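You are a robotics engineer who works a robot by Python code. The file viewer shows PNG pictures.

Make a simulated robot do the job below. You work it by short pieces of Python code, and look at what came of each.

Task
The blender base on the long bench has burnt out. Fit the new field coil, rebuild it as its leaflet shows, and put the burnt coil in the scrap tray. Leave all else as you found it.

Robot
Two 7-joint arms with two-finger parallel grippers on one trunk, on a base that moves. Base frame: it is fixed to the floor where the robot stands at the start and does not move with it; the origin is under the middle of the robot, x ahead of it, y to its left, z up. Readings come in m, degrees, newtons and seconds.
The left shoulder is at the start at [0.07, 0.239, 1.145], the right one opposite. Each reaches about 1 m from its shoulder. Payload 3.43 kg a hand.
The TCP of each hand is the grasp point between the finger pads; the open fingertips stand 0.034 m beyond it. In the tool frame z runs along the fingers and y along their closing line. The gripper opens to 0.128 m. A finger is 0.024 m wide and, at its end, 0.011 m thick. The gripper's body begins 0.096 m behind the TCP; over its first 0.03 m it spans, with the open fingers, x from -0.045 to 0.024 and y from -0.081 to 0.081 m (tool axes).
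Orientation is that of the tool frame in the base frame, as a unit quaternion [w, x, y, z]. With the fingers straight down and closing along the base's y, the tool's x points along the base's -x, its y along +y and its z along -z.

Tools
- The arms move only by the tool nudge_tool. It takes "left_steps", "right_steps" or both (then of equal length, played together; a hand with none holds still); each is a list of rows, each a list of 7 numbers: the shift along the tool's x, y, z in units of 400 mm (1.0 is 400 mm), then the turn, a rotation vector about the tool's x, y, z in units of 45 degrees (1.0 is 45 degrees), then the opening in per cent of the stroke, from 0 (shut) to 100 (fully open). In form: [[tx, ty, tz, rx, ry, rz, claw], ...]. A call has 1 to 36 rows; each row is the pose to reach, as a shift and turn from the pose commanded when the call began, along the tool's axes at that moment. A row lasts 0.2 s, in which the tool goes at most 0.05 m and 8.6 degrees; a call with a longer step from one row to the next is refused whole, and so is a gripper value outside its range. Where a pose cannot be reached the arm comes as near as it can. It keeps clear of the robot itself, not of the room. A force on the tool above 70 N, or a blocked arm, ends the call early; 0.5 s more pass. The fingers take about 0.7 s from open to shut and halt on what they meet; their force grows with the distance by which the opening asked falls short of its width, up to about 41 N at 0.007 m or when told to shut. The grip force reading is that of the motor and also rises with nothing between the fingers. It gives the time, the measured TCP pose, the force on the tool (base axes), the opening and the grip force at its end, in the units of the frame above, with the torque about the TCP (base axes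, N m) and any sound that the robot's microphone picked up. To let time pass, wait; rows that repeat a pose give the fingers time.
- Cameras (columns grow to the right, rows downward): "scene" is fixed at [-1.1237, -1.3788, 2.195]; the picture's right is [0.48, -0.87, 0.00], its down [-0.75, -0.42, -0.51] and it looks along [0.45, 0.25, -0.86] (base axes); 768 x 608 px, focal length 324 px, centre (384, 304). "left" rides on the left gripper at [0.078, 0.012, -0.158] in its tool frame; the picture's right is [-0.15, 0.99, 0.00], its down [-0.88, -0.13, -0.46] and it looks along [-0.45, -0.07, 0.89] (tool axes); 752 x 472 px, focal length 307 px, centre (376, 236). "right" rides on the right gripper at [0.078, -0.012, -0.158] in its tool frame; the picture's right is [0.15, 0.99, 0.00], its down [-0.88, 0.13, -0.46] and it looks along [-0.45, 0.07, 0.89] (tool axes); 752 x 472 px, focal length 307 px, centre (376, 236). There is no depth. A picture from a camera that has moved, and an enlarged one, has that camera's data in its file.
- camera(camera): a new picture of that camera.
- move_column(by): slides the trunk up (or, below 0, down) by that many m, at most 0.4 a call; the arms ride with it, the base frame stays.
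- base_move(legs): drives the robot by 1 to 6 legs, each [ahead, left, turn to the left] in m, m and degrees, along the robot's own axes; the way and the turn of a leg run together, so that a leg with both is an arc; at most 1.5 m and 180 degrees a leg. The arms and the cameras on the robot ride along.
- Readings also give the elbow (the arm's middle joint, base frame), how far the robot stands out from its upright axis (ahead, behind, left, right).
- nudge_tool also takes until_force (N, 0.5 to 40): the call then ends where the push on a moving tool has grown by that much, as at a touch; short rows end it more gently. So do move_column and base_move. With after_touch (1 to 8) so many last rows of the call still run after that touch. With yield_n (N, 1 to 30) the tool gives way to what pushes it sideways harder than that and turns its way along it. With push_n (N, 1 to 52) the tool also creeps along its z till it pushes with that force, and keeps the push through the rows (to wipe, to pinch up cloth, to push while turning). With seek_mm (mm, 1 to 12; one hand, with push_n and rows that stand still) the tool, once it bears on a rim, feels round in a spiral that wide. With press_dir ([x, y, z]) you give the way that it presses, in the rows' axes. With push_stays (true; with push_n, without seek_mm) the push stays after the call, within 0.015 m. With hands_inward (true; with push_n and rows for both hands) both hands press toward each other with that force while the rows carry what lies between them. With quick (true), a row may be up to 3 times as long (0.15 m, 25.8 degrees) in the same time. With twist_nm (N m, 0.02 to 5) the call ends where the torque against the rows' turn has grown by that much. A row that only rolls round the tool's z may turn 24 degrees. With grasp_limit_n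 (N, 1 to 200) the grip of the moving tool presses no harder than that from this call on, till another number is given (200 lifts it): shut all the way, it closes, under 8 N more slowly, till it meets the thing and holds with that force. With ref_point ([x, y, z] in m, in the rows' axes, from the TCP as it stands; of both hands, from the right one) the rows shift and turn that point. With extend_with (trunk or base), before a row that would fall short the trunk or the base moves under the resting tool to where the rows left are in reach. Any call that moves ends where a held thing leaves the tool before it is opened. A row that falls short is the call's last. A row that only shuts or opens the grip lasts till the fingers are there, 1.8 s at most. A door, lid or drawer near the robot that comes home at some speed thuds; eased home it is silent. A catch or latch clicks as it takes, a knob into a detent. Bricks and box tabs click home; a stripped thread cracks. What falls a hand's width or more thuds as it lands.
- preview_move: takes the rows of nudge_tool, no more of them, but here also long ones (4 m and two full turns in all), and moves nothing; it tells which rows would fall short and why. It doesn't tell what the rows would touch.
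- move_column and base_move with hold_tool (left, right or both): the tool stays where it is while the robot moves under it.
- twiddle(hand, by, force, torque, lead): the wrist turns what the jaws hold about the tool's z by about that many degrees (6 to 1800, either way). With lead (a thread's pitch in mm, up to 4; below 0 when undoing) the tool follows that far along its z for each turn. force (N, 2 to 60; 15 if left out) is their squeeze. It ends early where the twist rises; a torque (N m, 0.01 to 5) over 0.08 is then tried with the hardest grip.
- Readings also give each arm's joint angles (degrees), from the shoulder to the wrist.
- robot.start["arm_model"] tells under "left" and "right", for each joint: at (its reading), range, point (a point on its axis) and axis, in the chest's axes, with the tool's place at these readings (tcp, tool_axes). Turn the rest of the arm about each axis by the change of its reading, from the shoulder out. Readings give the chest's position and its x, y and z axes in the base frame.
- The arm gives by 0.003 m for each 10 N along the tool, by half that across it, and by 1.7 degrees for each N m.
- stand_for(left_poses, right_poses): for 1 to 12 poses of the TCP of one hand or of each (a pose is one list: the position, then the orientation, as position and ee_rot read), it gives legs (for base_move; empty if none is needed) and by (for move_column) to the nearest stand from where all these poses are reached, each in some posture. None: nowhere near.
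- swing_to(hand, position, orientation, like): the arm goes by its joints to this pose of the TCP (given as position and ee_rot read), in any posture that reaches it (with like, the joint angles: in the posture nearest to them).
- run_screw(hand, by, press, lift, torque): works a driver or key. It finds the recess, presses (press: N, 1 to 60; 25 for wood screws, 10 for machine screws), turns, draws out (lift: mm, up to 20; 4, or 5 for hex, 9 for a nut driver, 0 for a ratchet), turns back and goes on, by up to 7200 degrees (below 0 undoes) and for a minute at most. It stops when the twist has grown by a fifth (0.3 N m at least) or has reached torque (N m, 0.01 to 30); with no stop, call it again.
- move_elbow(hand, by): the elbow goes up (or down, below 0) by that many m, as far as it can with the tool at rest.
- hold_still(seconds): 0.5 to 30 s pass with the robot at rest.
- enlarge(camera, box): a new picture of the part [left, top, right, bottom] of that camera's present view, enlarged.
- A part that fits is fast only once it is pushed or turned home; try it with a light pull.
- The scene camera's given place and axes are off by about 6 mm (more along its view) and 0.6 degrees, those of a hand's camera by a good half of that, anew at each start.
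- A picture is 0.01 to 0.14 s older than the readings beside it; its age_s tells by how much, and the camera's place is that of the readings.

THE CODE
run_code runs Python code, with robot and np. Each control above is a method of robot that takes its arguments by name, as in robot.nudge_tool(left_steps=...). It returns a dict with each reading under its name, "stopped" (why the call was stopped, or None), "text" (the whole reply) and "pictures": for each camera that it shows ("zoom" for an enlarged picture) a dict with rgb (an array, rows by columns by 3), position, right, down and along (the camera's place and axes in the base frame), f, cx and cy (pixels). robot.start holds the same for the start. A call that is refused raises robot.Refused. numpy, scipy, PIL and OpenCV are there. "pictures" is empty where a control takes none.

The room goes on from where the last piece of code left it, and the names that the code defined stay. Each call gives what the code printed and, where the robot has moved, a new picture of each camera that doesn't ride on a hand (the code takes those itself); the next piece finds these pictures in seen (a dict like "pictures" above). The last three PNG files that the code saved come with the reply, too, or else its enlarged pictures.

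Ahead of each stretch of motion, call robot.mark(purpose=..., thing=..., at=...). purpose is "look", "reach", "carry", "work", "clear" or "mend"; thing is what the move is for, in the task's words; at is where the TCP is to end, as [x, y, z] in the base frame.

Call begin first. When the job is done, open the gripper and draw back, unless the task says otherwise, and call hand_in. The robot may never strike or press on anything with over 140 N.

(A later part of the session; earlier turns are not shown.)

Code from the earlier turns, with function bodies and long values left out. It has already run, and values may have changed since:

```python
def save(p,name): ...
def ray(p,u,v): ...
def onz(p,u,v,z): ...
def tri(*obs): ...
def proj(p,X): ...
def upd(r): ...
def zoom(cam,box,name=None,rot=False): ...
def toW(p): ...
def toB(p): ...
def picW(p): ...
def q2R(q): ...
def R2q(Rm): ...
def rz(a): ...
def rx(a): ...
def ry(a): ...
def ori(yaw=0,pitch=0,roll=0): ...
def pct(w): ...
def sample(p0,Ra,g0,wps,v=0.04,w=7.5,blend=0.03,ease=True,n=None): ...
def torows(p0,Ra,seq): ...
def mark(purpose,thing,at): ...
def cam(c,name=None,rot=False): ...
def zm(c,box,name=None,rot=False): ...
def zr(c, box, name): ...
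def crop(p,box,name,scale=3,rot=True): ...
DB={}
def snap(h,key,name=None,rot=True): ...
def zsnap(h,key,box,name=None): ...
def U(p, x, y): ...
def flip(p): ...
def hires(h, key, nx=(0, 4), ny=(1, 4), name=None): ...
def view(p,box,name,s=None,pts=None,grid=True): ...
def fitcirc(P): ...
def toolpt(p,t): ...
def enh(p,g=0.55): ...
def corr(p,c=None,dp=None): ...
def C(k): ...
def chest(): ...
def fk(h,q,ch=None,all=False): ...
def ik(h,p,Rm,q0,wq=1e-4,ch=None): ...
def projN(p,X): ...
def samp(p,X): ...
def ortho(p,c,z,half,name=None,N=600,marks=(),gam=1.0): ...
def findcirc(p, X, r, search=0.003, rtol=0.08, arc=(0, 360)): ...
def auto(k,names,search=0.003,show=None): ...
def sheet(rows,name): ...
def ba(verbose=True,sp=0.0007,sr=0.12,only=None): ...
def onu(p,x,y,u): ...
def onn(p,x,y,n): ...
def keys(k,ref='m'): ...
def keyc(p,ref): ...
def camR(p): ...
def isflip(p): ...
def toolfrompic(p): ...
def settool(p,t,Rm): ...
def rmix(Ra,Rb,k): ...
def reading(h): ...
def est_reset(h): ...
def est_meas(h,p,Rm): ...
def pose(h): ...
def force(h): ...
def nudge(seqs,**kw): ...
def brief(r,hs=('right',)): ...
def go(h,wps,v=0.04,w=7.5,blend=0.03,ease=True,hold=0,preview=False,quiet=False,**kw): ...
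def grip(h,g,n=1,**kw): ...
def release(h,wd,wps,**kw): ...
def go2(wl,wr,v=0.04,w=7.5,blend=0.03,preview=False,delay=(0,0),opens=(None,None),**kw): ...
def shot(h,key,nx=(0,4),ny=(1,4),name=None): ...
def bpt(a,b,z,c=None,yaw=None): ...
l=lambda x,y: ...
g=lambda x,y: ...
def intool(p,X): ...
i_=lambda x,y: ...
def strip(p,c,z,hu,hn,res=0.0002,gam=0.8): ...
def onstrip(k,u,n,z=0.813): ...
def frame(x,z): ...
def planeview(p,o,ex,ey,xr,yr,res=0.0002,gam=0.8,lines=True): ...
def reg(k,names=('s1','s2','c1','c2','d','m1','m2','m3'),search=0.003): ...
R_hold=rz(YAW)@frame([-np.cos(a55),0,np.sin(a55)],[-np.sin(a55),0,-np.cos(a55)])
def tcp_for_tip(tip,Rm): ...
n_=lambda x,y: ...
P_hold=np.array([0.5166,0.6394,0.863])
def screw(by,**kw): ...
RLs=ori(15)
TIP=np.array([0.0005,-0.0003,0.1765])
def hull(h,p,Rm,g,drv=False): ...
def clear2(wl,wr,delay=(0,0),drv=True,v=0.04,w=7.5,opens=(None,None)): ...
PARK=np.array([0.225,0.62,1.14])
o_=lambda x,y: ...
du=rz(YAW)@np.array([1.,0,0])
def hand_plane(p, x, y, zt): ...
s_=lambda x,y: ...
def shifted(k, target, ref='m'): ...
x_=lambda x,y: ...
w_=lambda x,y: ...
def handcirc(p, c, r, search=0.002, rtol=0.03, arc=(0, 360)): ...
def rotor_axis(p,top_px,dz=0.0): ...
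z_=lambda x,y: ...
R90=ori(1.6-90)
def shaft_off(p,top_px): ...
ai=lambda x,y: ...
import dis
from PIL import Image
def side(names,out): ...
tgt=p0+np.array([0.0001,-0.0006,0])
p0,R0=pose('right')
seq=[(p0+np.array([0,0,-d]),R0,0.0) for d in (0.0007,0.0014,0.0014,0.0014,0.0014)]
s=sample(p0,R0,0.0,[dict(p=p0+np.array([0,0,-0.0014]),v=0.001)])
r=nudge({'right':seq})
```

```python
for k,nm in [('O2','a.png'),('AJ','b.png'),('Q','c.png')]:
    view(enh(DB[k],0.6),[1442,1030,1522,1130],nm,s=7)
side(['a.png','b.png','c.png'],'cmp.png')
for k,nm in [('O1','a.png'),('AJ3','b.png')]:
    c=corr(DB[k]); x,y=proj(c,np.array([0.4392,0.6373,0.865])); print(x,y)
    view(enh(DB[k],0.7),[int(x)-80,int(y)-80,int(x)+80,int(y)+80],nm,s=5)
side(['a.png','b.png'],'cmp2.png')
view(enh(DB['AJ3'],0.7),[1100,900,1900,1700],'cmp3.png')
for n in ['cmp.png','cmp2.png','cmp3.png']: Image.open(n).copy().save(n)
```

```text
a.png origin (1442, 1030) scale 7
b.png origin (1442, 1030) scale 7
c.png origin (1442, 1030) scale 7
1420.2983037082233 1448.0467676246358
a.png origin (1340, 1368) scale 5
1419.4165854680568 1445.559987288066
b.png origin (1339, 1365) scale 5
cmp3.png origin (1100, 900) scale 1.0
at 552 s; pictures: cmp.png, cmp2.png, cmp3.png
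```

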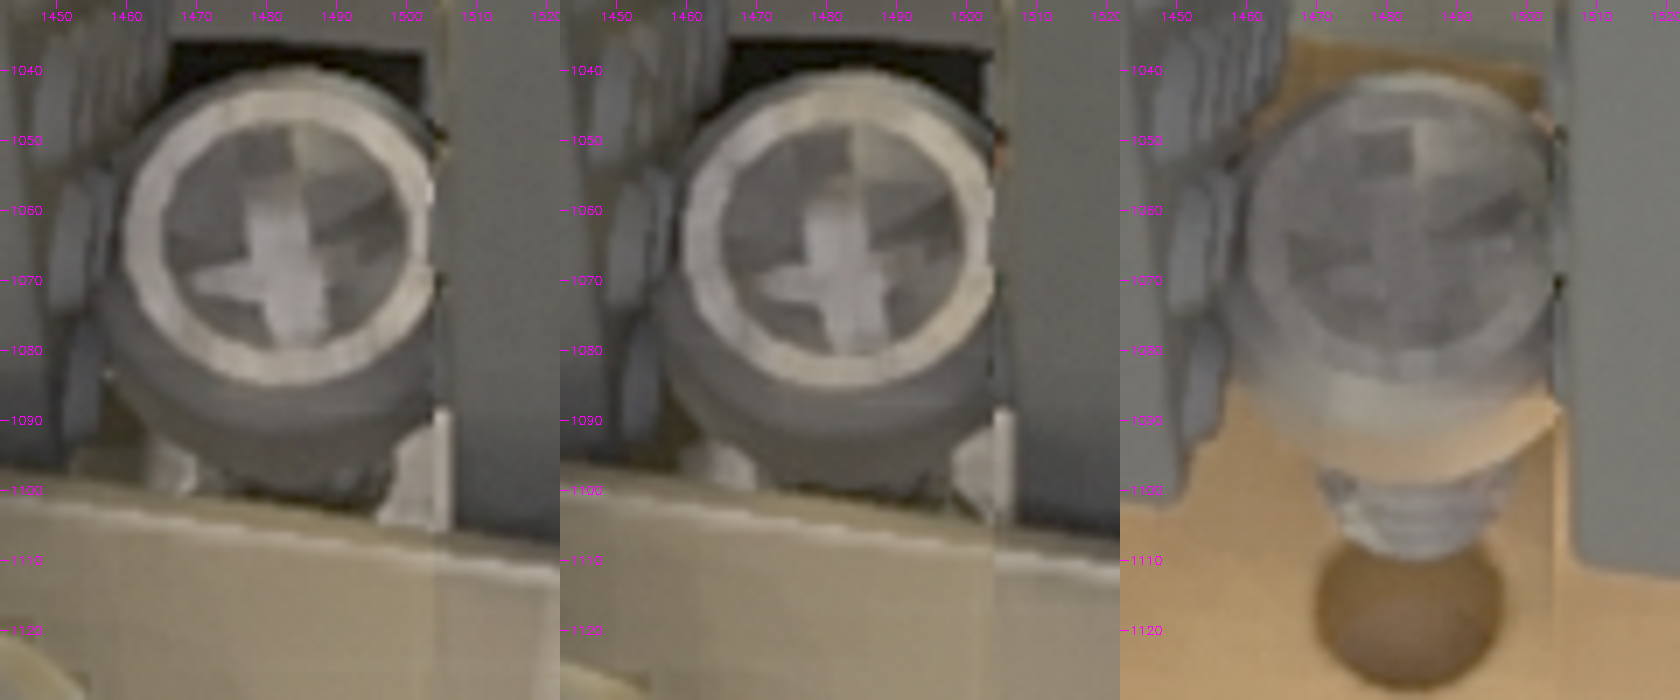

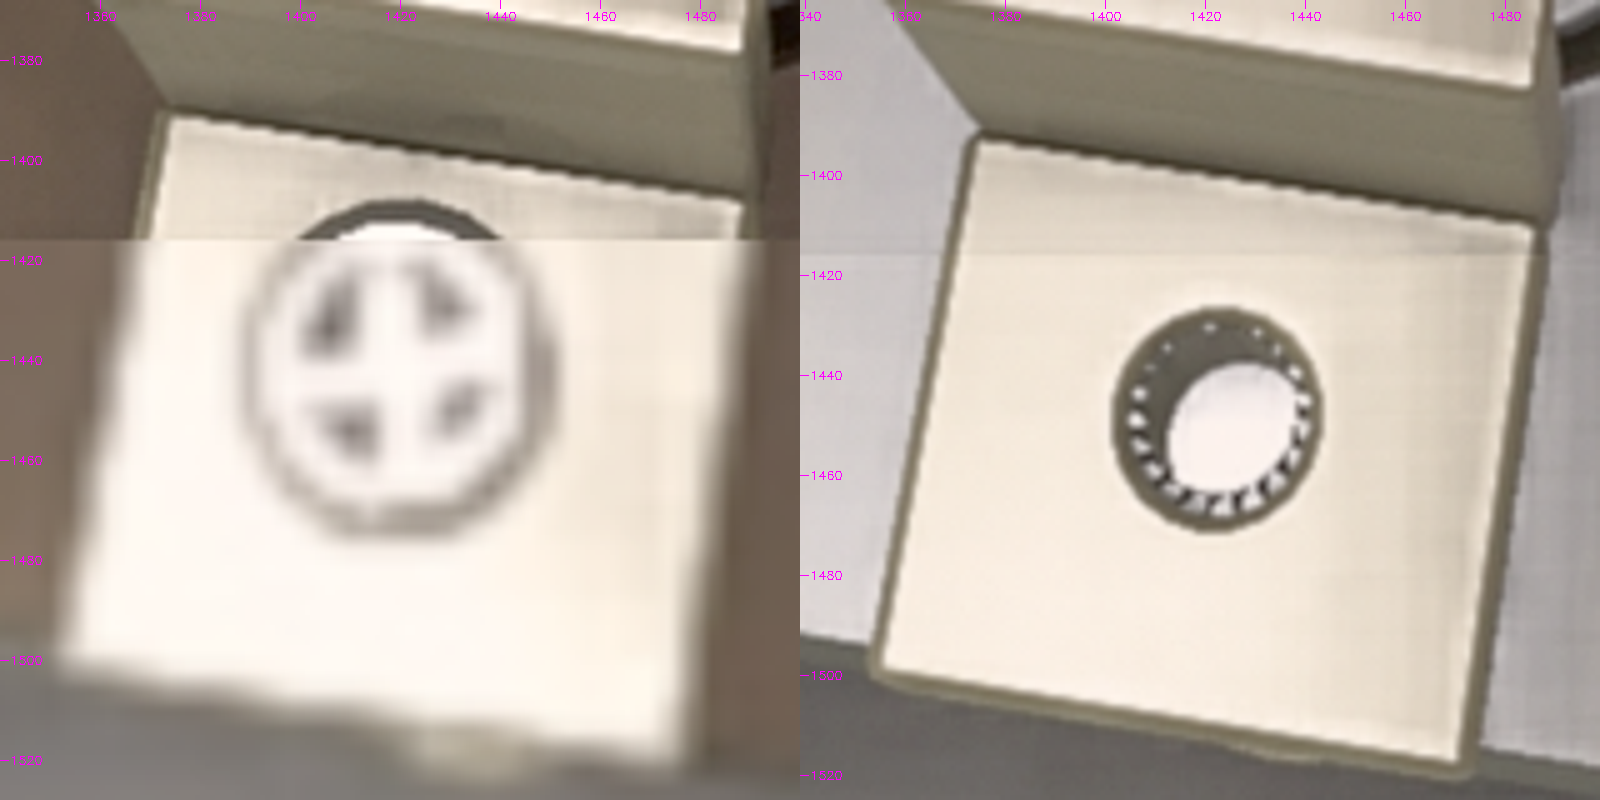

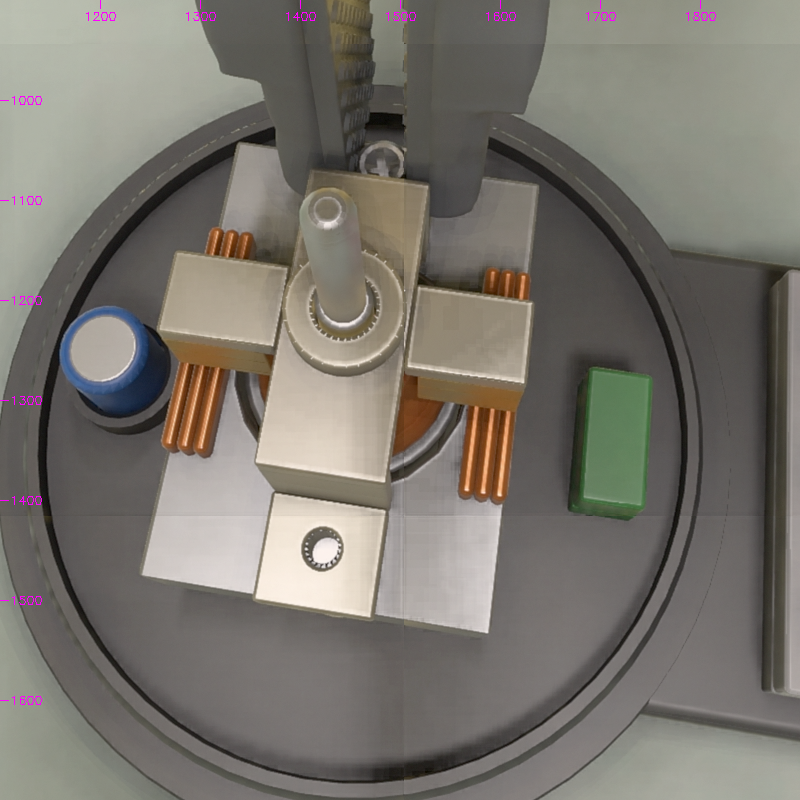

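```python
import cv2
def patch(c,ctr,z,half=0.012,res=0.0001):
    N=int(2*half/res)
    g=(np.arange(N)-N/2+0.5)*res
    U,V=np.meshgrid(g,-g)
    X=np.stack([ctr[0]+U,ctr[1]+V,np.full_like(U,z)],-1).reshape(-1,3)
    # homography from 4 pts
    src=np.float32([[0,0],[N-1,0],[N-1,N-1],[0,N-1]])
    dst=np.float32([proj(c,X[int(s[1])*N+int(s[0])]) for s in src])
    H=cv2.getPerspectiveTransform(src,dst)
    return cv2.warpPerspective(c['rgb'],H,(N,N),flags=cv2.INTER_CUBIC|cv2.WARP_INVERSE_MAP)
def gm(im):
    g=cv2.GaussianBlur(cv2.cvtColor(im,cv2.COLOR_RGB2GRAY).astype(np.float32),(0,0),2)
    return np.sqrt(np.hypot(cv2.Sobel(g,cv2.CV_32F,1,0),cv2.Sobel(g,cv2.CV_32F,0,1)))
def regis(ka,kb,ctr,z,half=0.012,m=25):
    a=patch(corr(DB[ka]),ctr,z,half);b=patch(corr(DB[kb]),ctr,z,half+m*0.0001)
    res=cv2.matchTemplate(gm(b),gm(a),cv2.TM_CCOEFF_NORMED)
    _,mx,_,loc=cv2.minMaxLoc(res)
    x,y=loc
    def sub(l,c_,r): 
        d=l-2*c_+r
        return 0 if d==0 else 0.5*(l-r)/d
    dx=sub(*res[y,x-1:x+2]) if 0<x<res.shape[1]-1 else 0
    dy=sub(*res[y-1:y+2,x]) if 0<y<res.shape[0]-1 else 0
    off=(res.shape[0]-1)/2
    return np.array([(x+dx-off)*0.0001,-(y+dy-off)*0.0001]),mx,a,b
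c=corr(DB['AJ3'])
for z in (0.83,0.835,0.84,0.845,0.85,0.86):
    print(z,onz(c,1203,1244,z),onz(corr(DB['AJ']),*proj(corr(DB['AJ']),onz(c,1203,1244,z)),z), onz(c,1717,1337,z))
c2=corr(DB['AG5'])
view(enh(DB['AG5'],0.7),[1100,700,1900,1500],'cmp3.png')
```

```text
0.83 [0.46899 0.68714 0.83   ] [0.46899 0.68714 0.83   ] [0.46889 0.5908  0.83   ]
0.835 [0.46805 0.68573 0.835  ] [0.46805 0.68573 0.835  ] [0.46794 0.59147 0.835  ]
0.84 [0.4671  0.68431 0.84   ] [0.4671  0.68431 0.84   ] [0.467   0.59214 0.84   ]
0.845 [0.46615 0.68289 0.845  ] [0.46615 0.68289 0.845  ] [0.46605 0.59281 0.845  ]
0.85 [0.4652  0.68147 0.85   ] [0.4652  0.68147 0.85   ] [0.46511 0.59349 0.85   ]
0.86 [0.46331 0.67864 0.86   ] [0.46331 0.67864 0.86   ] [0.46322 0.59483 0.86   ]
cmp3.png origin (1100, 700) scale 1.0
at 552 s; pictures: cmp3.png
```

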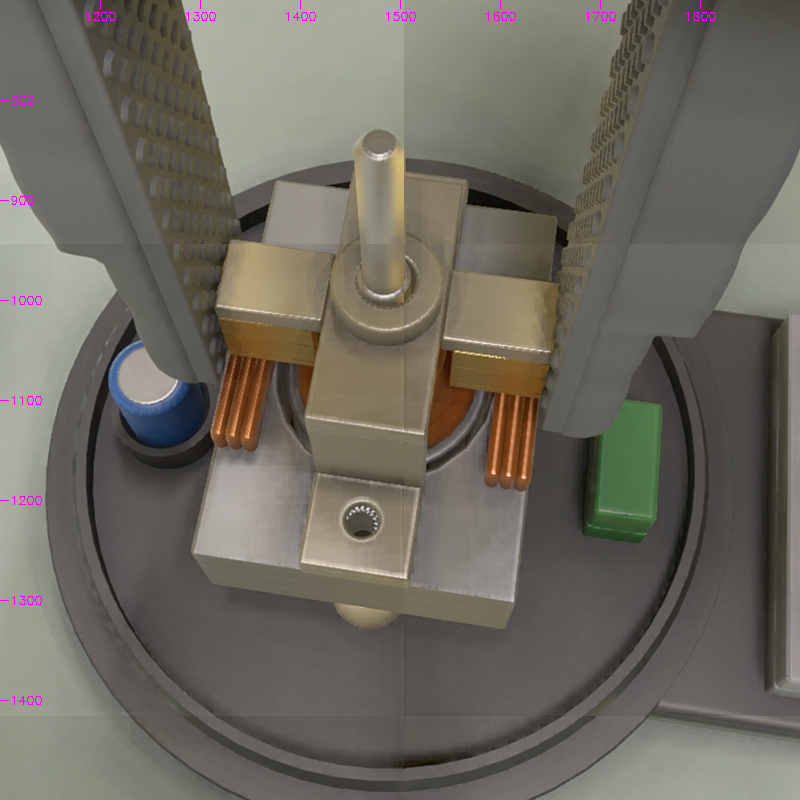

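```python
c=corr(DB['AJ3']);c2=corr(DB['AG5'])
print(tri((c,1686,1267),(c2,1709,1098)))
print(tri((c,1683,1401),(c2,1695,1210)))
print(tri((c,1750,1273),(c2,1762,1104)))
print(tri((c,1203,1244),(c2,1249,1075)))
```

```text
(array([0.47947, 0.59709, 0.83383]), [0.000970451723679404, 0.0009704517236791325])
(array([0.45606, 0.5966 , 0.83634]), [0.00021870794764429672, 0.00021870794764444128])
(array([0.48114, 0.58567, 0.83093]), [0.0003564144970941834, 0.00035641449709414356])
(array([0.46791, 0.6857 , 0.83578]), [0.00018818549388693393, 0.00018818549388692344])
at 552 s; pictures: none, as the robot has not moved
```

```python
CAP=np.array([0.4680,0.6857]);REL=np.array([0.4680,0.5913])
def handoff(ka,kb,target):
    s1,m1,a,b=regis(ka,kb,CAP,0.8358,0.011)
    s2,m2,a2,b2=regis(ka,kb,REL,0.8345,0.015)
    rot=-(s1[0]-s2[0])/(CAP[1]-REL[1])   # ccw
    t=(s1+s2)/2; cen=(CAP+REL)/2
    d=np.array(target[:2])-cen
    sh=t+rot*np.array([-d[1],d[0]])   # how the target moved from ka to kb (in assumed poses)
    return sh,np.degrees(rot),s1,s2,m1,m2
tipT=np.array([0.0066,0,0.045])
ta=DB['O1']['tool']; tipa=ta[0]+ta[1]@tipT
for kb in ['O2','AJ','AJ1','AJ2','AJ3']:
    sh,rot,s1,s2,m1,m2=handoff('O1',kb,[0.496,0.639])
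    tb=DB[kb]['tool']; tipb=tb[0]+tb[1]@tipT
    print(kb,'tip rel. to post vs O1 (mm)',np.round(((tipb-tipa)[:2]-sh)*1000,2),'rot',round(rot,2),s1,s2,round(m1,2),round(m2,2))
```

```text
O2 tip rel. to post vs O1 (mm) [-0.19 -0.74] rot 0.06 [-0.00041  0.0004 ] [-0.00031  0.00028] 0.8 0.87
AJ tip rel. to post vs O1 (mm) [0.03 0.3 ] rot -0.2 [-0.00022  0.00009] [-0.00055  0.00023] 0.75 0.88
AJ1 tip rel. to post vs O1 (mm) [-0.65  0.74] rot -0.25 [-0.00002 -0.00034] [-0.00042 -0.00019] 0.91 0.91
AJ2 tip rel. to post vs O1 (mm) [0.04 0.14] rot -0.25 [-0.00042 -0.00054] [-0.00083 -0.00022] 0.94 0.88
AJ3 tip rel. to post vs O1 (mm) [-0.19  0.05] rot -0.21 [-0.00022 -0.00078] [-0.00056 -0.00002] 0.93 0.89
at 552 s; pictures: none, as the robot has not moved
```

```python
p0,R0=pose('right')
mark('work','right bracket screw',[p0[0],p0[1],0.9013])
r=nudge({'right':[(p0,R0,0.0)]*2},push_n=6,seek_mm=2)
brief(r)
print(r['stopped']); print({k:v for k,v in r.items() if k not in ('text','pictures') and not k.startswith(('left','right','chest'))})
p=shot('right','AJ4')
view(enh(DB['AJ4'],0.7),[1390,1020,1550,1180],'r.png',s=4)
print(pose('right'))
```

```text
right p [0.50314 0.63847 0.901  ] rd [0. 0. 0.] z [-0.00471 -0.00882 -0.99995] yaw -88.3 F [-0.2  0.4  0.6] T [ 0.01  0.01 -0.02] w 0.0077 gf 40.9 
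   q [54.3, 37.1, -75.8, 109.0, -118.8, 90.9, -23.4] elb [0.81 0.48 1.15]
   t 556.0 {'stopped': 'stopped in row 2 (right hand): it sank and bears again, or is held from two sides; the commanded pose is now the measured one', 'left_mean force': [-0.02, -0.07, -0.72], 'right_mean force': [0.22, 0.22, 4.87], 'the right tool went since the first touch': [0.0012, 0.0002, -0.0052]}
stopped in row 2 (right hand): it sank and bears again, or is held from two sides; the commanded pose is now the measured one
{'stopped': 'stopped in row 2 (right hand): it sank and bears again, or is held from two sides; the commanded pose is now the measured one', 'clock': 556.0, 'the right tool went since the first touch': [0.0012, 0.0002, -0.0052], 'trunk travel left (down, up)': [-0.834, 0.106], 'robot x, y, heading': [0.355, 0.0201, 74.1], 'stands out': [0.589, 0.299, 0.51, 0.549], 'stopped in row 2 (right hand)': 'it sank and bears again, or is held from two sides; the commanded pose is now the measured one'}
r.png origin (1390, 1020) scale 4
(array([0.50332, 0.63799, 0.90042]), array([[-0.99956, -0.02928, -0.00431],
       [-0.02924,  0.99953, -0.00924],
       [ 0.00458, -0.00911, -0.99995]]))
at 556 s; pictures: scene, r.png
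```

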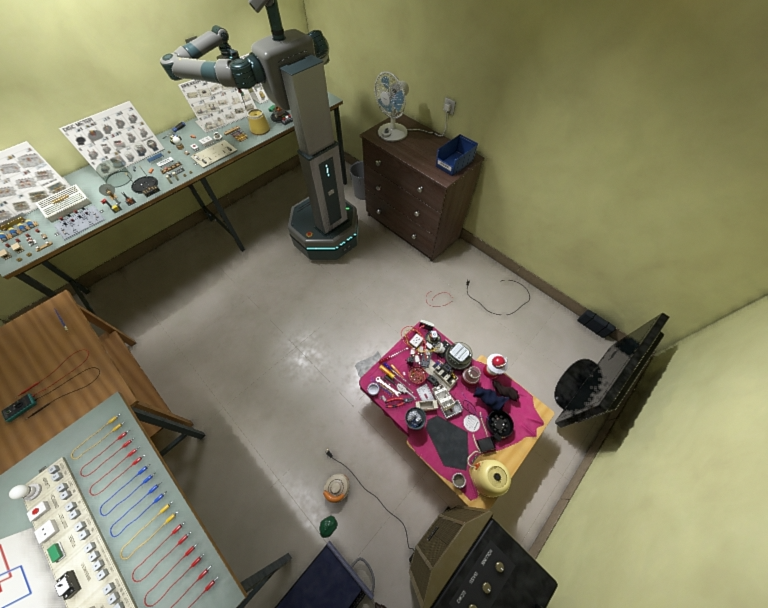

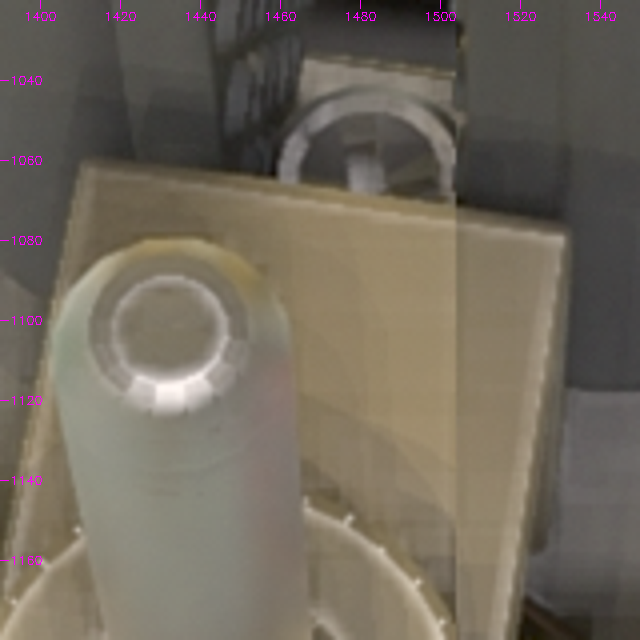

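```python
p0,R0=pose('right')
P_sr_in=(p0.copy(),R0.copy())
mark('clear','right bracket screw',[p0[0],p0[1],0.925])
r=release('right',0.018,[dict(p=p0+np.array([0.0005,0,0.02]),v=0.012),dict(p=np.array([0.515,0.650,0.935]),R=R90,v=0.03),dict(p=np.array([0.5968,0.7479,0.90]),R=R90,v=0.04),dict(p=np.array([0.5968,0.7479,0.866]),R=R90,v=0.02)],blend=0.015)
mark('reach','left bracket screw',[0.5968,0.7479,0.8495])
p=shot('right','AK')
view(enh(DB['AK'],0.7),[1350,950,1650,1250],'r.png',s=2.5)
zr('left',[500,285,590,345],'l.png')
print(pose('right'))
```

```text
right p [0.59701 0.74841 0.86637] rd [0.2 0.5 0.3] z [-0.00024  0.00156 -1.     ] yaw -88.3 F [-0.8 -0.2 -0.3] T [-0.03  0.01  0.02] w 0.0177 gf 0.0 
   q [56.6, 38.1, -74.2, 85.3, -115.6, 82.0, -46.1] elb [0.81 0.49 1.16]
   t 558.9 {'stopped': None}
r.png origin (1350, 950) scale 2.5
(array([0.59736, 0.74894, 0.86643]), array([[-0.99958, -0.02906, -0.00002],
       [-0.02906,  0.99958,  0.00191],
       [-0.00004,  0.00191, -1.     ]]))
at 559 s; pictures: scene, r.png, l.png
```

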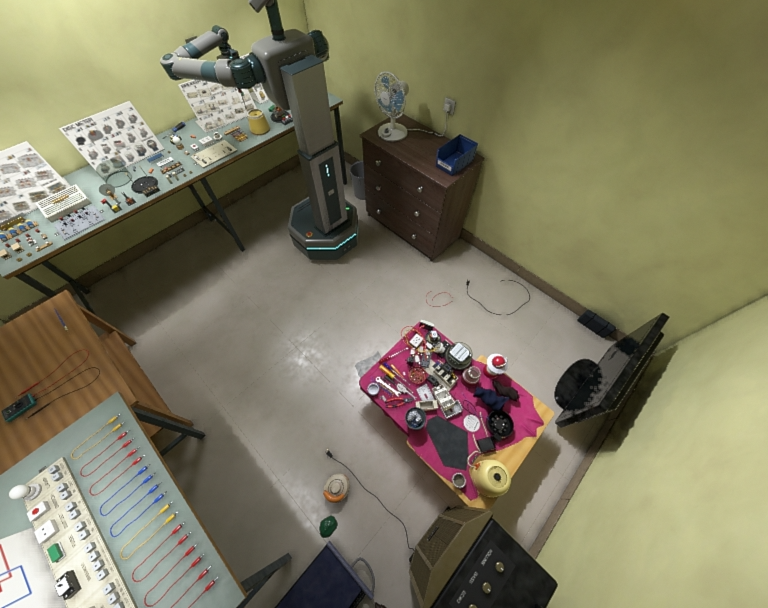

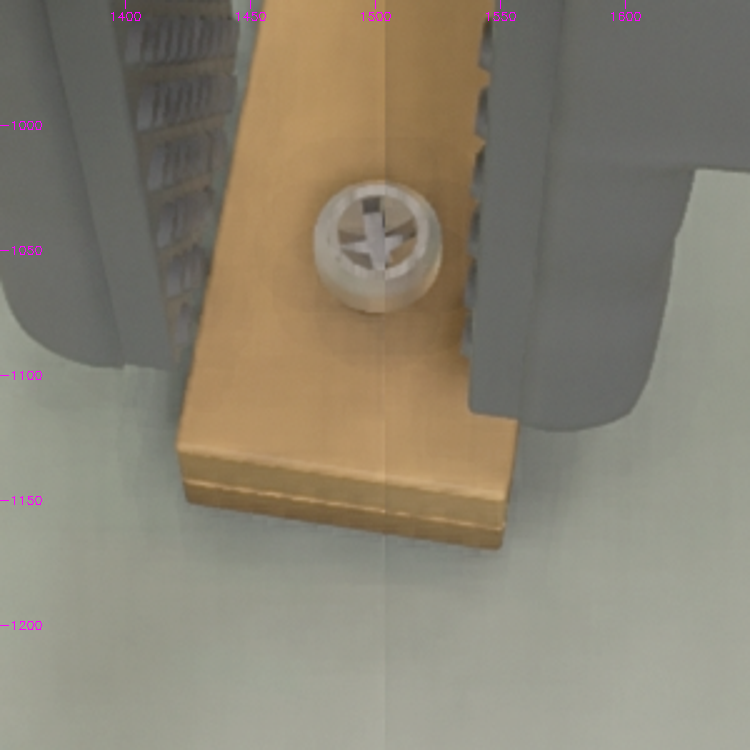

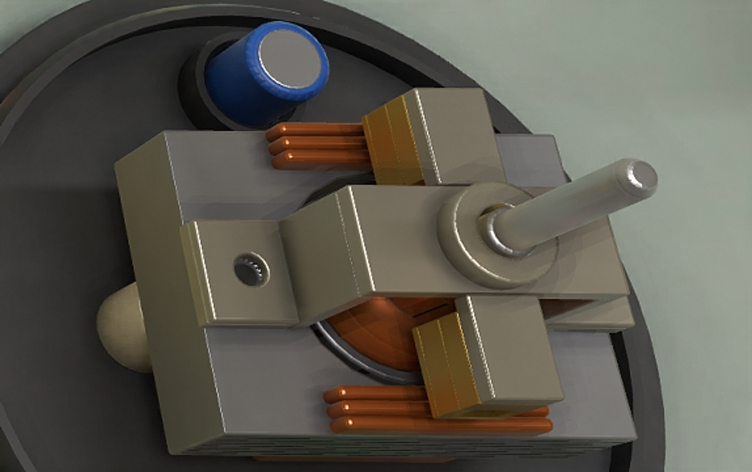

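```python
c=corr(DB['AK']); t=DB['AK']['tool']
X=onz(c,1501,1043,0.8204); print(X, t[1].T@(X-t[0]))
for k in ['S1','S2','T','T1','AJ']:
    c_=corr(DB[k]); t_=DB[k]['tool']
    print(k,[np.round(proj(c_,t_[0]+t_[1]@np.array([x,0,0.0291])),1) for x in (0.0066,-0.0060)])
view(enh(DB['S2'],0.7),[1400,900,1600,1100],'a.png',s=3)
view(enh(DB['T'],0.7),[1400,900,1600,1100],'b.png',s=3)
view(enh(DB['S1'],0.7),[1400,900,1600,1100],'c.png',s=3)
side(['c.png','a.png','b.png'],'cmp.png')
print(hand_plane(DB['AJ'],1482,1063,0.0291),hand_plane(corr(DB['AJ']),1482,1063,0.0291))
```

```text
[0.60214 0.74795 0.8204 ] [-0.00474 -0.00122  0.04603]
S1 [array([1482.7, 1066.3]), array([1494.5,  995.8])]
S2 [array([1482.7, 1066.3]), array([1494.5,  995.8])]
T [array([1482.7, 1066.3]), array([1494.5,  995.8])]
T1 [array([1482.7, 1066.3]), array([1494.5,  995.8])]
AJ [array([1482.7, 1066.3]), array([1494.5,  995.8])]
a.png origin (1400, 900) scale 3
b.png origin (1400, 900) scale 3
c.png origin (1400, 900) scale 3
[0.00606 0.0002  0.0291 ] [ 0.00698 -0.00208  0.0291 ]
at 559 s; pictures: b.png, c.png, cmp.png
```

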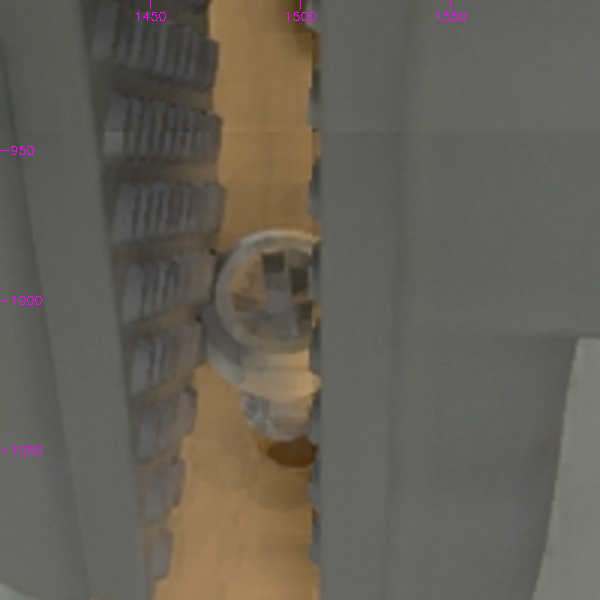

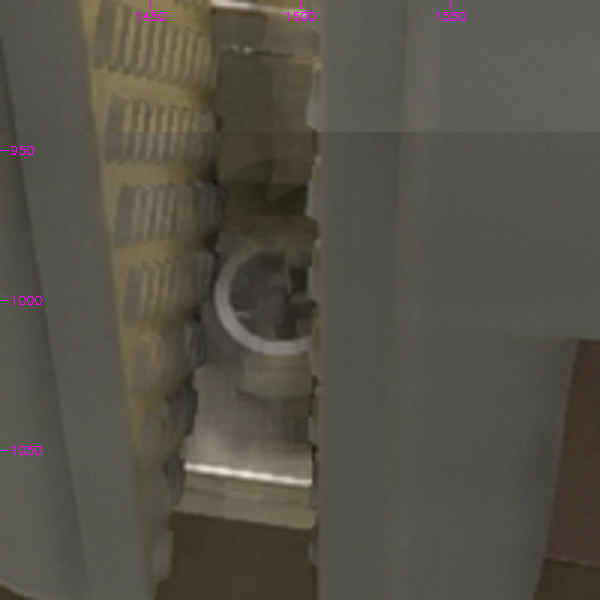

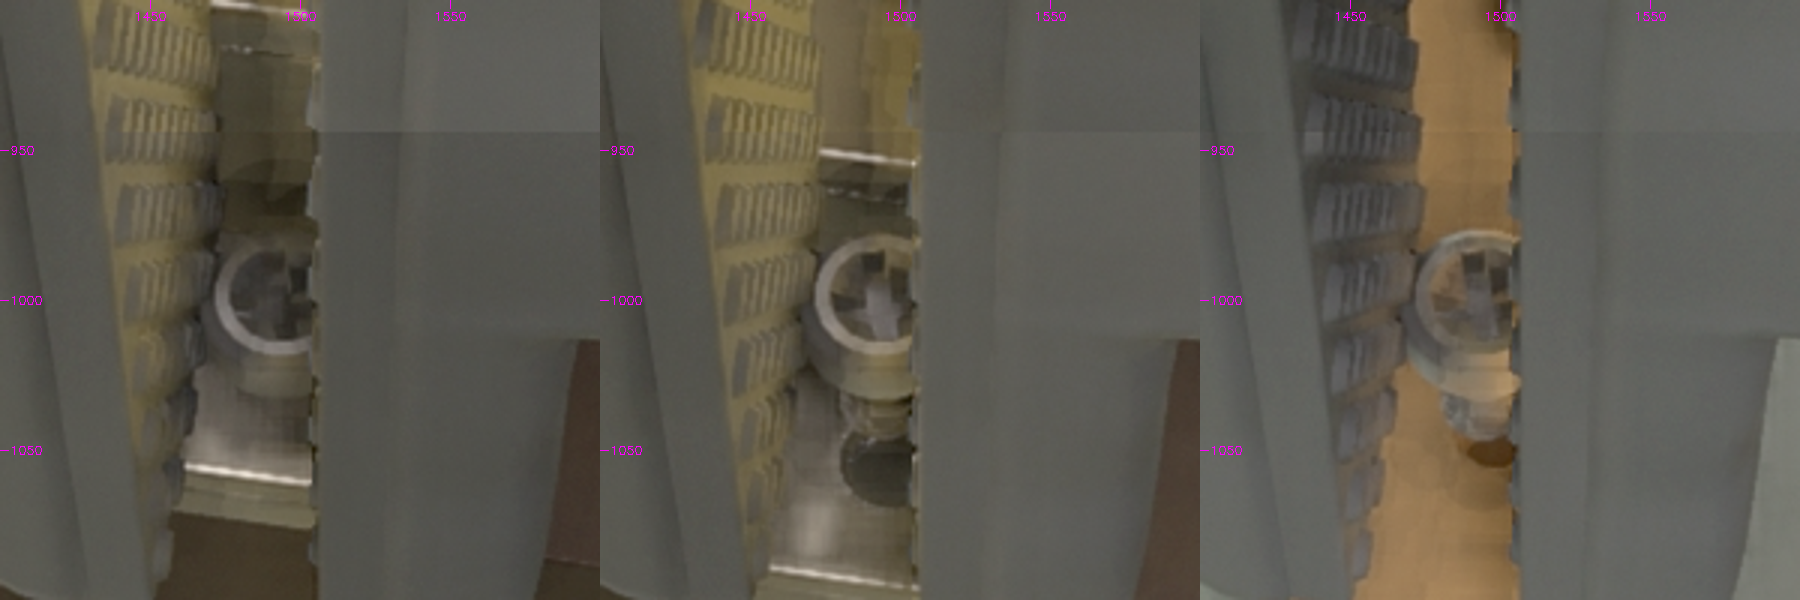

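```python
Pg=np.array([0.60214,0.74795,0.8495])-0.0060*du
mark('reach','left bracket screw',Pg)
r=go('right',[dict(p=np.array([Pg[0],Pg[1],0.858]),R=R90,v=0.008),dict(p=Pg,R=R90,v=0.006)],blend=0.004)
r=grip('right',0)
p0,R0=pose('right')
print(r['right_gripper_width'])
assert 0.0068<r['right_gripper_width']<0.0085
Hl=np.array([0.4392,0.6373,0.0]); Pt=Hl-0.0060*du+np.array([0.0003,0,0.9150])
mark('carry','left bracket screw',[Pt[0],Pt[1],0.901])
r=go('right',[dict(p=p0+np.array([0,0,0.022]),v=0.012),dict(p=np.array([0.56,0.742,0.925]),v=0.035),dict(p=np.array([0.45,0.715,0.945]),v=0.04),dict(p=np.array([Pt[0]-0.002,Pt[1]+0.006,0.938]),v=0.03),dict(p=Pt,R=R90,v=0.012)],blend=0.015)
p=shot('right','AL')
view(enh(DB['AL'],0.7),[1420,940,1580,1120],'r.png',s=4)
print(pose('right'))
```

```text
right p [0.59619 0.74772 0.84953] rd [ 0.1 -0.2  0.1] z [-0.00015  0.00095 -1.     ] yaw -88.4 F [ 0.2  0.6 -0.2] T [-0.01 -0.03  0.  ] w 0.0177 gf 0.1 
   q [55.5, 37.4, -74.7, 83.8, -116.5, 80.4, -46.6] elb [0.81 0.49 1.16]
   t 560.1 {'stopped': None}
right p [0.59613 0.74773 0.8495 ] rd [-0.2  0.  -0.1] z [-0.00018  0.00116 -1.     ] yaw -88.3 F [ 0.7 -0.1  0.7] T [ 0.   -0.01  0.03] w 0.0076 gf 40.5 
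   q [55.5, 37.3, -74.7, 83.6, -116.4, 80.4, -46.6] elb [0.81 0.49 1.16]
   t 560.6 {'stopped': None, 'left_mean force': [-0.08, -0.56, -1.05], 'right_mean force': [0.24, -0.17, 0.7]}
0.0076
right p [0.43267 0.63743 0.91449] rd [-0.6  0.2 -0.4] z [-0.00032 -0.00185 -1.     ] yaw -88.4 F [-0.2 -1.   0.2] T [-0.    0.01  0.03] w 0.0076 gf 41.2 
   q [56.7, 28.6, -77.5, 107.6, -118.9, 94.3, -16.8] elb [0.75 0.52 1.14]
   t 564.1 {'stopped': None}
r.png origin (1420, 940) scale 4
(array([0.43291, 0.63793, 0.91438]), array([[-0.9996 , -0.02811,  0.00004],
       [-0.02811,  0.9996 , -0.00267],
       [ 0.00004, -0.00267, -1.     ]]))
at 564 s; pictures: scene, r.png
```

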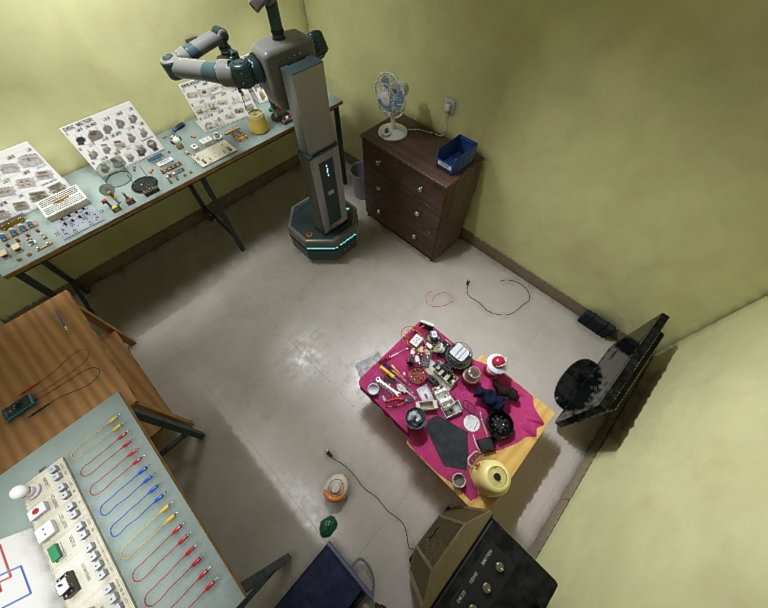

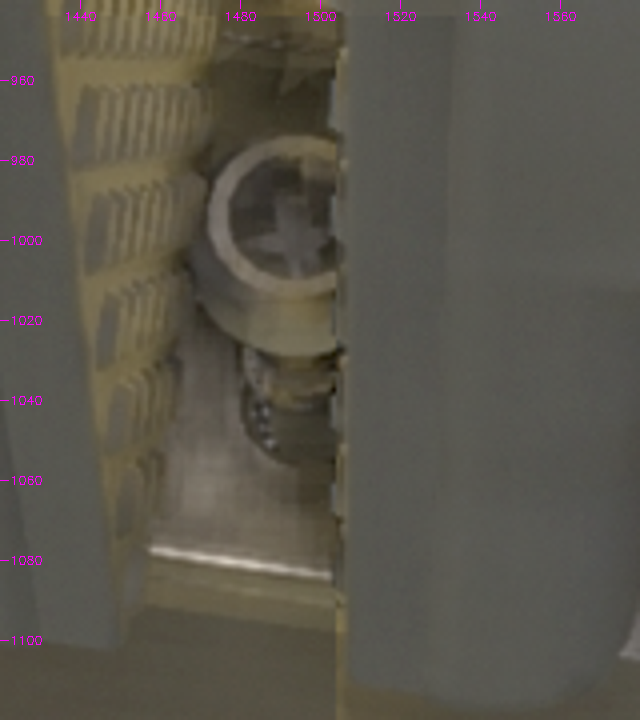

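```python
zr('left',[515,300,555,325],'l.png')
c=corr(DB['AL']); t=DB['AL']['tool']
hd=hand_plane(DB['AL'],1494.3,993.5,0.0291); print('head',hd, t[0]+t[1]@hd)
def circ(cn,r,n=24): return [cn+r*np.array([np.cos(a),np.sin(a),0]) for a in np.linspace(0,2*np.pi,n,endpoint=False)]
tip=t[0]+t[1]@(hd+np.array([0,0,0.016])); print('tip',tip)
def overlay(k,box,s,curves,name,g=0.6):
    p=DB[k]; c=corr(p)
    im=np.array(Image.fromarray(enh(p,g)['rgb']).crop(box).resize((int((box[2]-box[0])*s),int((box[3]-box[1])*s)),Image.BICUBIC))
    cols=[(0,255,0),(255,0,0),(0,200,255),(255,255,0),(255,0,255)]
    for i,cv_ in enumerate(curves):
        for X in cv_:
            x,y=proj(c,X); cv2.circle(im,(int(round((x-box[0])*s)),int(round((y-box[1])*s))),1,cols[i%5],-1)
    Image.fromarray(im).save(name)
overlay('AL',[1455,965,1535,1075],7,[circ(tip,0.002),circ(np.array([0.4392,0.6373,0.8655]),0.0031),circ(t[0]+t[1]@hd,0.0035)],'r.png')
```

```text
head [-0.00641  0.00009  0.0291 ] [0.43931 0.63812 0.88528]
tip [0.43931 0.63808 0.86928]
at 564 s; pictures: l.png, r.png
```

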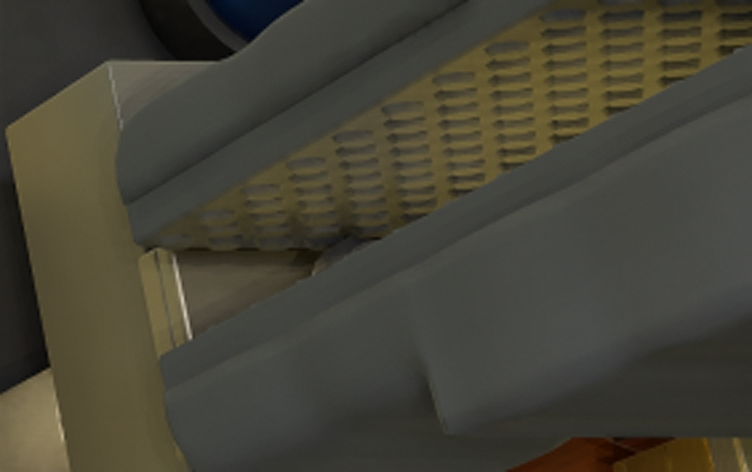

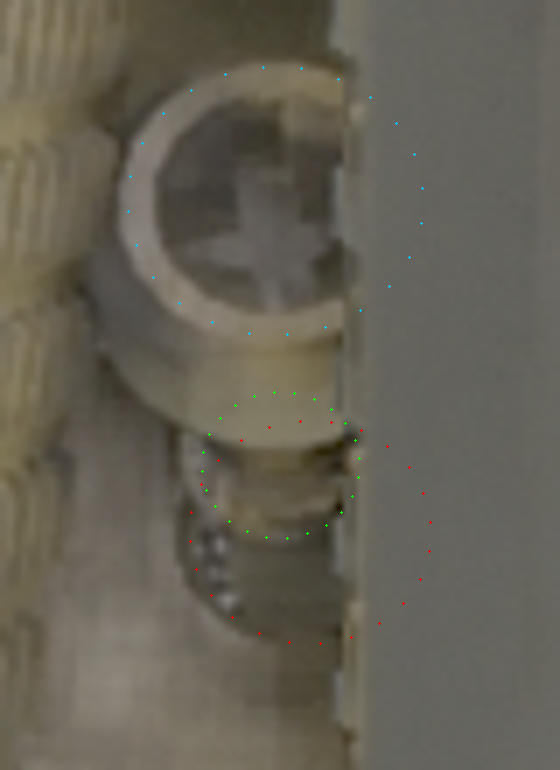

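```python
p0,R0=pose('right')
tgt=p0+np.array([0.0001,-0.0004,0])
r=go('right',[dict(p=np.array([tgt[0],tgt[1],0.9115]),v=0.003),dict(p=np.array([tgt[0],tgt[1],0.9006]),v=0.002)],until_force=3,blend=0.001)
p0,R0=pose('right')
if p0[2]>0.9030:
    mark('work','left bracket screw',[p0[0],p0[1],0.9013])
    r=nudge({'right':[(p0,R0,0.0)]*2},push_n=6,seek_mm=2)
    brief(r)
p=shot('right','AL1')
view(enh(DB['AL1'],0.7),[1420,940,1580,1120],'a.png',s=4)
view(enh(DB['S1'],0.7),[1420,940,1580,1120],'b.png',s=4)
side(['a.png','b.png'],'cmp.png')
print(pose('right'))
```

```text
right p [0.43331 0.63713 0.90032] rd [ 0.7 -0.9 -0. ] z [-0.00017 -0.00334 -0.99999] yaw -88.4 F [-1.4  0.4 -0.2] T [-0.02 -0.04  0.  ] w 0.0076 gf 40.7 
   q [55.6, 28.6, -78.1, 106.7, -120.2, 93.0, -17.4] elb [0.75 0.51 1.14]
   t 566.7 {'stopped': "stopped in row 8 (right hand): the force on the tool changed by as much as was asked; the commanded pose now lies on the row's line, as far along as the tool got"}
a.png origin (1420, 940) scale 4
b.png origin (1420, 940) scale 4
(array([0.43344, 0.63696, 0.90005]), array([[-0.9996 , -0.02836, -0.00015],
       [-0.02836,  0.99959, -0.00389],
       [ 0.00026, -0.00389, -0.99999]]))
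at 567 s; pictures: scene, a.png, b.png, cmp.png
```

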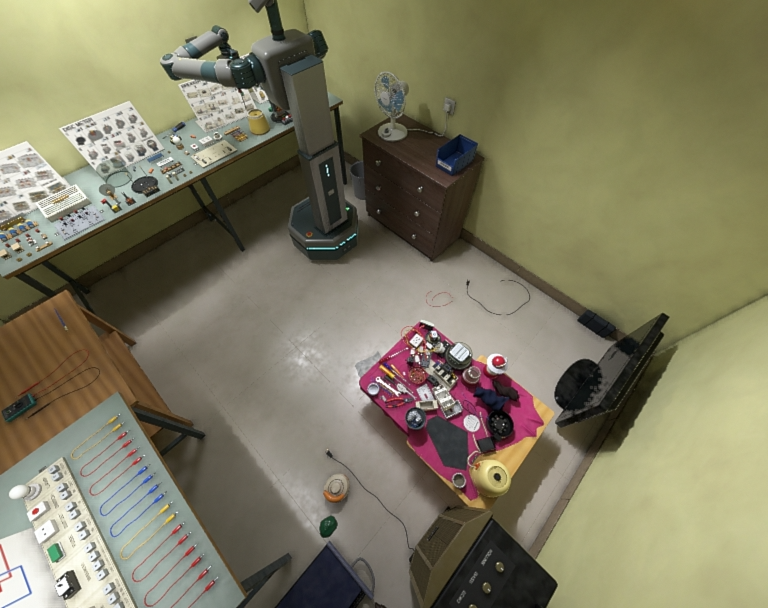

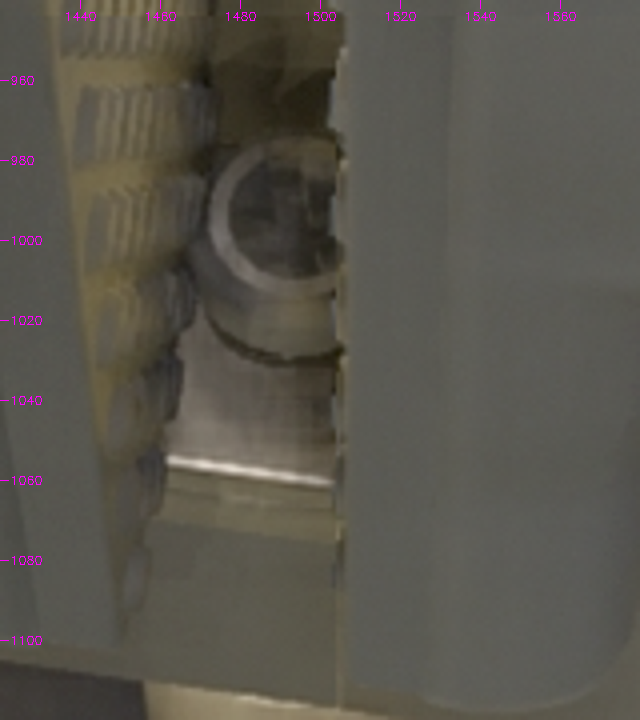

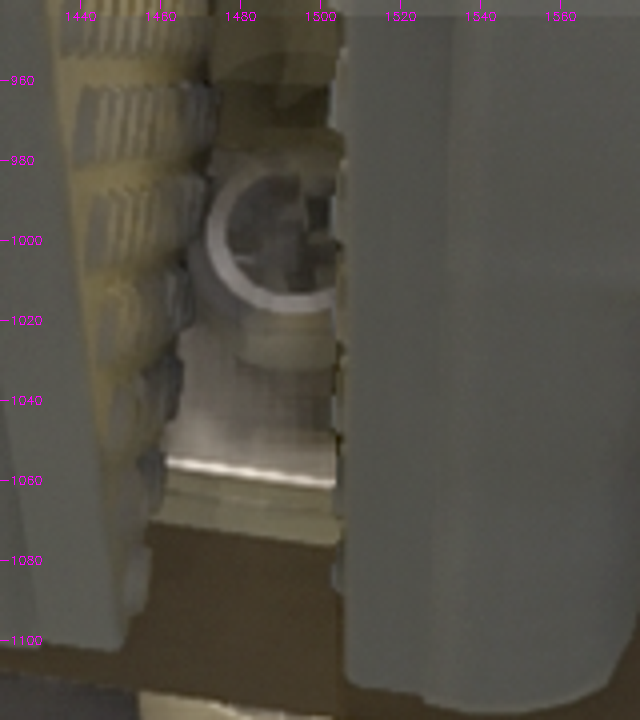

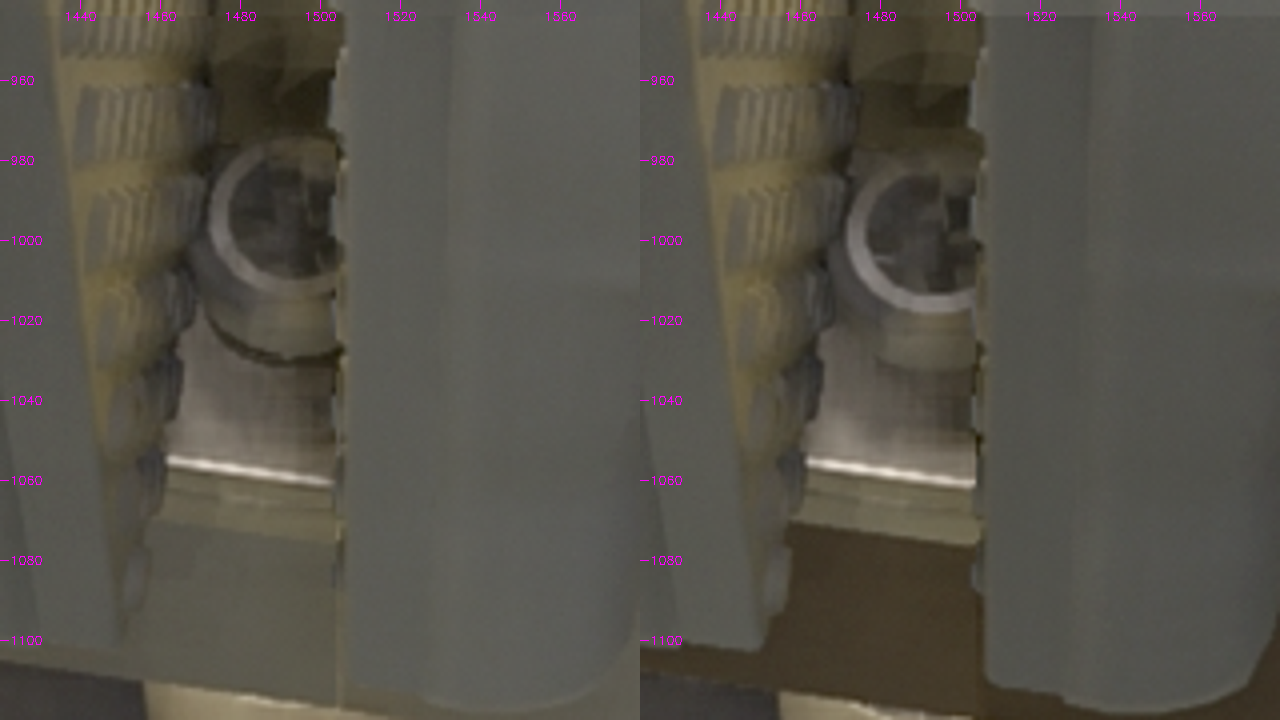

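```python
import io,contextlib
def showdis(f):
    s=io.StringIO()
    with contextlib.redirect_stdout(s): dis.dis(f)
    out=[]
    for l in s.getvalue().splitlines():
        l=l.strip()
        if '(' in l: out.append(l[l.index('(')+1:-1])
    print(f.__name__,' '.join(out)[:2500])
showdis(go2); showdis(clear2); showdis(release); showdis(sample)
print(R_hold,P_hold,RLs,TIP,PARK)
```

```text
go2 sq 'left' wl, delay 0 opens 0 'right' wr, delay 1 opens 1 to L5 h, wp dl, op isinstance + NULL wp dict to L2 wp wp pose + NULL h p0, Ra op to L3 G h to L4 pct + NULL op g p0, Ra g dl * sample + NULL p0, Ra g wp, v w, blend + sq, h to L1 max + NULL <code object <genexpr> at 0x7fe4b5a5f030, file "code38", line 67> sq values + NULL|self n n 36 bool(<=) to L6 n sq to L8 h, sq h sq, h -1 n len + NULL sq, h - * += to L7 preview to L13 print + NULL n robot preview_move () sq h to L11 h, h '_steps' + torows + NULL pose + NULL h sq, h INTRINSIC_LIST_TO_TUPLE to L10 h 'text' None nudge + NULL sq kw r brief + NULL r ('left', 'right') r h .0 to L3 s len + NULL s to L2 None INTRINSIC_STOPITERATION_ERROR
clear2 sq 'left' wl, delay 0 opens 0 'right' wr, delay 1 opens 1 to L8 h, wp dl, op op to L2 G h to L3 pct + NULL op g isinstance + NULL wp dict to L4 wp to L5 wp wp sq append + NULL|self pose + NULL h g INTRINSIC_LIST_TO_TUPLE dl 1 + * wp to L6 sample + NULL pose + NULL h g wp v w INTRINSIC_LIST_TO_TUPLE to L7 + to L1 out range + NULL max + NULL map + NULL len sq to L10 i hull + NULL 'left' sq 0 min + NULL i len + NULL sq 0 1 - drv INTRINSIC_LIST_TO_TUPLE A_ ra hull + NULL 'right' sq 1 min + NULL i len + NULL sq 1 1 - INTRINSIC_LIST_TO_TUPLE B_ rb out append + NULL|self round + NULL float + NULL np linalg norm + NULL|self A_ None None None B_ None - -1 ('axis',) ra None None None - rb None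 - min + NULL|self 3 to L9 print + NULL out None
release pose + NULL h p0, Ra pct + NULL wd g isinstance + NULL wps dict to L1 wps wps ('v', 'w', 'blend') k to L6 k, k kw to L5 to L3 k, kw pop + NULL|self k to L3 sk k p0, Ra g sample + NULL p0, Ra g, wps sk + seq len + NULL seq 36 bool(<=) to L8 len + NULL seq nudge + NULL h, seq kw r brief + NULL r, h r k
sample P S bl lin np array + NULL|self p0 float P Ra Rs, g0 Gs vs 0 bl wps to L2 wp P append + NULL|self np array + NULL|self wp get + NULL|self 'p' P -1 float Rs append + NULL|self wp get + NULL|self 'R' Rs -1 Gs append + NULL|self wp get + NULL|self 'g' Gs -1 vs append + NULL|self wp get + NULL|self 'v' v bl append + NULL|self wp get + NULL|self 'b' blend to L1 0 S range + NULL len + NULL P 1 - to L4 i np linalg norm + NULL|self P i 1 + P i - d np degrees + NULL|self Rot from_matrix + NULL|self Rs, i T Rs, i 1 + @ magnitude + NULL|self a S append + NULL|self S -1 max + NULL d, vs i / a, w / abs + NULL Gs, i 1 + Gs, i - 28 / 0.001 + to L3 np array + NULL|self S S S -1 T Slerp + NULL S Rot from_matrix + NULL|self np array + NULL|self Rs sl P S <code object lin at 0x7fe4c76bc030, file "code7", line 31> closure lin P S bl lin <code object pos at 0x559d1dc185c0, file "code7", line 32> closure pos ease to L5 T 1.5 bool(>) to L5 1.5 to L6 0 e n to L7 max + NULL 1 int + NULL np ceil + NULL|self T e + 1e-06 - N np arange + NULL|self 1 N 1 + float ('dtype',) ts e to L8 T N e - / vm np where + NULL|self ts e < vm ts 2 ** * 2 e * / np where + NULL|self ts N e - > T vm N ts - 2 ** * 2 e * / - vm ts e 2 / - * ss to L9 ts N / T * ss np clip + NULL|self ss 0 T ss ss s to L12 s pos s sl s as_matrix + NULL|self float + NULL np interp + NULL|self s S Gs to L11 s s np array + NULL|self range + NULL 3 k p to L7 k np interp + NULL|self s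 S P p to L5 p, p k to L4 p to L2 p k p p k range + NULL 1 len + NULL P 1 - to L9 i np linalg norm + NULL|self P i P i 1 - - la np linalg norm + NULL|self P i 1 + P i - lb la 1e-06 bool(<) to L2 lb 1e-06 bool(<) to L2 bl i 0 bool(<=) to L3 to L1 min + NULL bl i la 2 / ra min + NULL bl i lb 2 / rb S i S i S i 1 - - ra * la / - sa S i S i 1 + S i - rb * lb / + sb sa, s bool(<) to L5 sb bool(<) to L4 to L1 to L6 to L1 lin sa A lin sb B s S i bool(<) to L7 0.5 s, sa - * S i sa - / to L8 0.5 0.5 s S i - * sb S i - / + t 1 t - 2 ** A * 2 t * 1 t - * P i * + t, t * B * + lin s
[[-0.57346 -0.02007 -0.81899]
 [-0.01151  0.9998  -0.01644]
 [ 0.81915  0.      -0.57358]] [0.5166 0.6394 0.863 ] [[ 0.25882 -0.96593  0.     ]
 [-0.96593 -0.25882  0.     ]
 [ 0.       0.      -1.     ]] [ 0.0005 -0.0003  0.1765] [0.225 0.62  1.14 ]
at 567 s; pictures: none, as the robot has not moved
```

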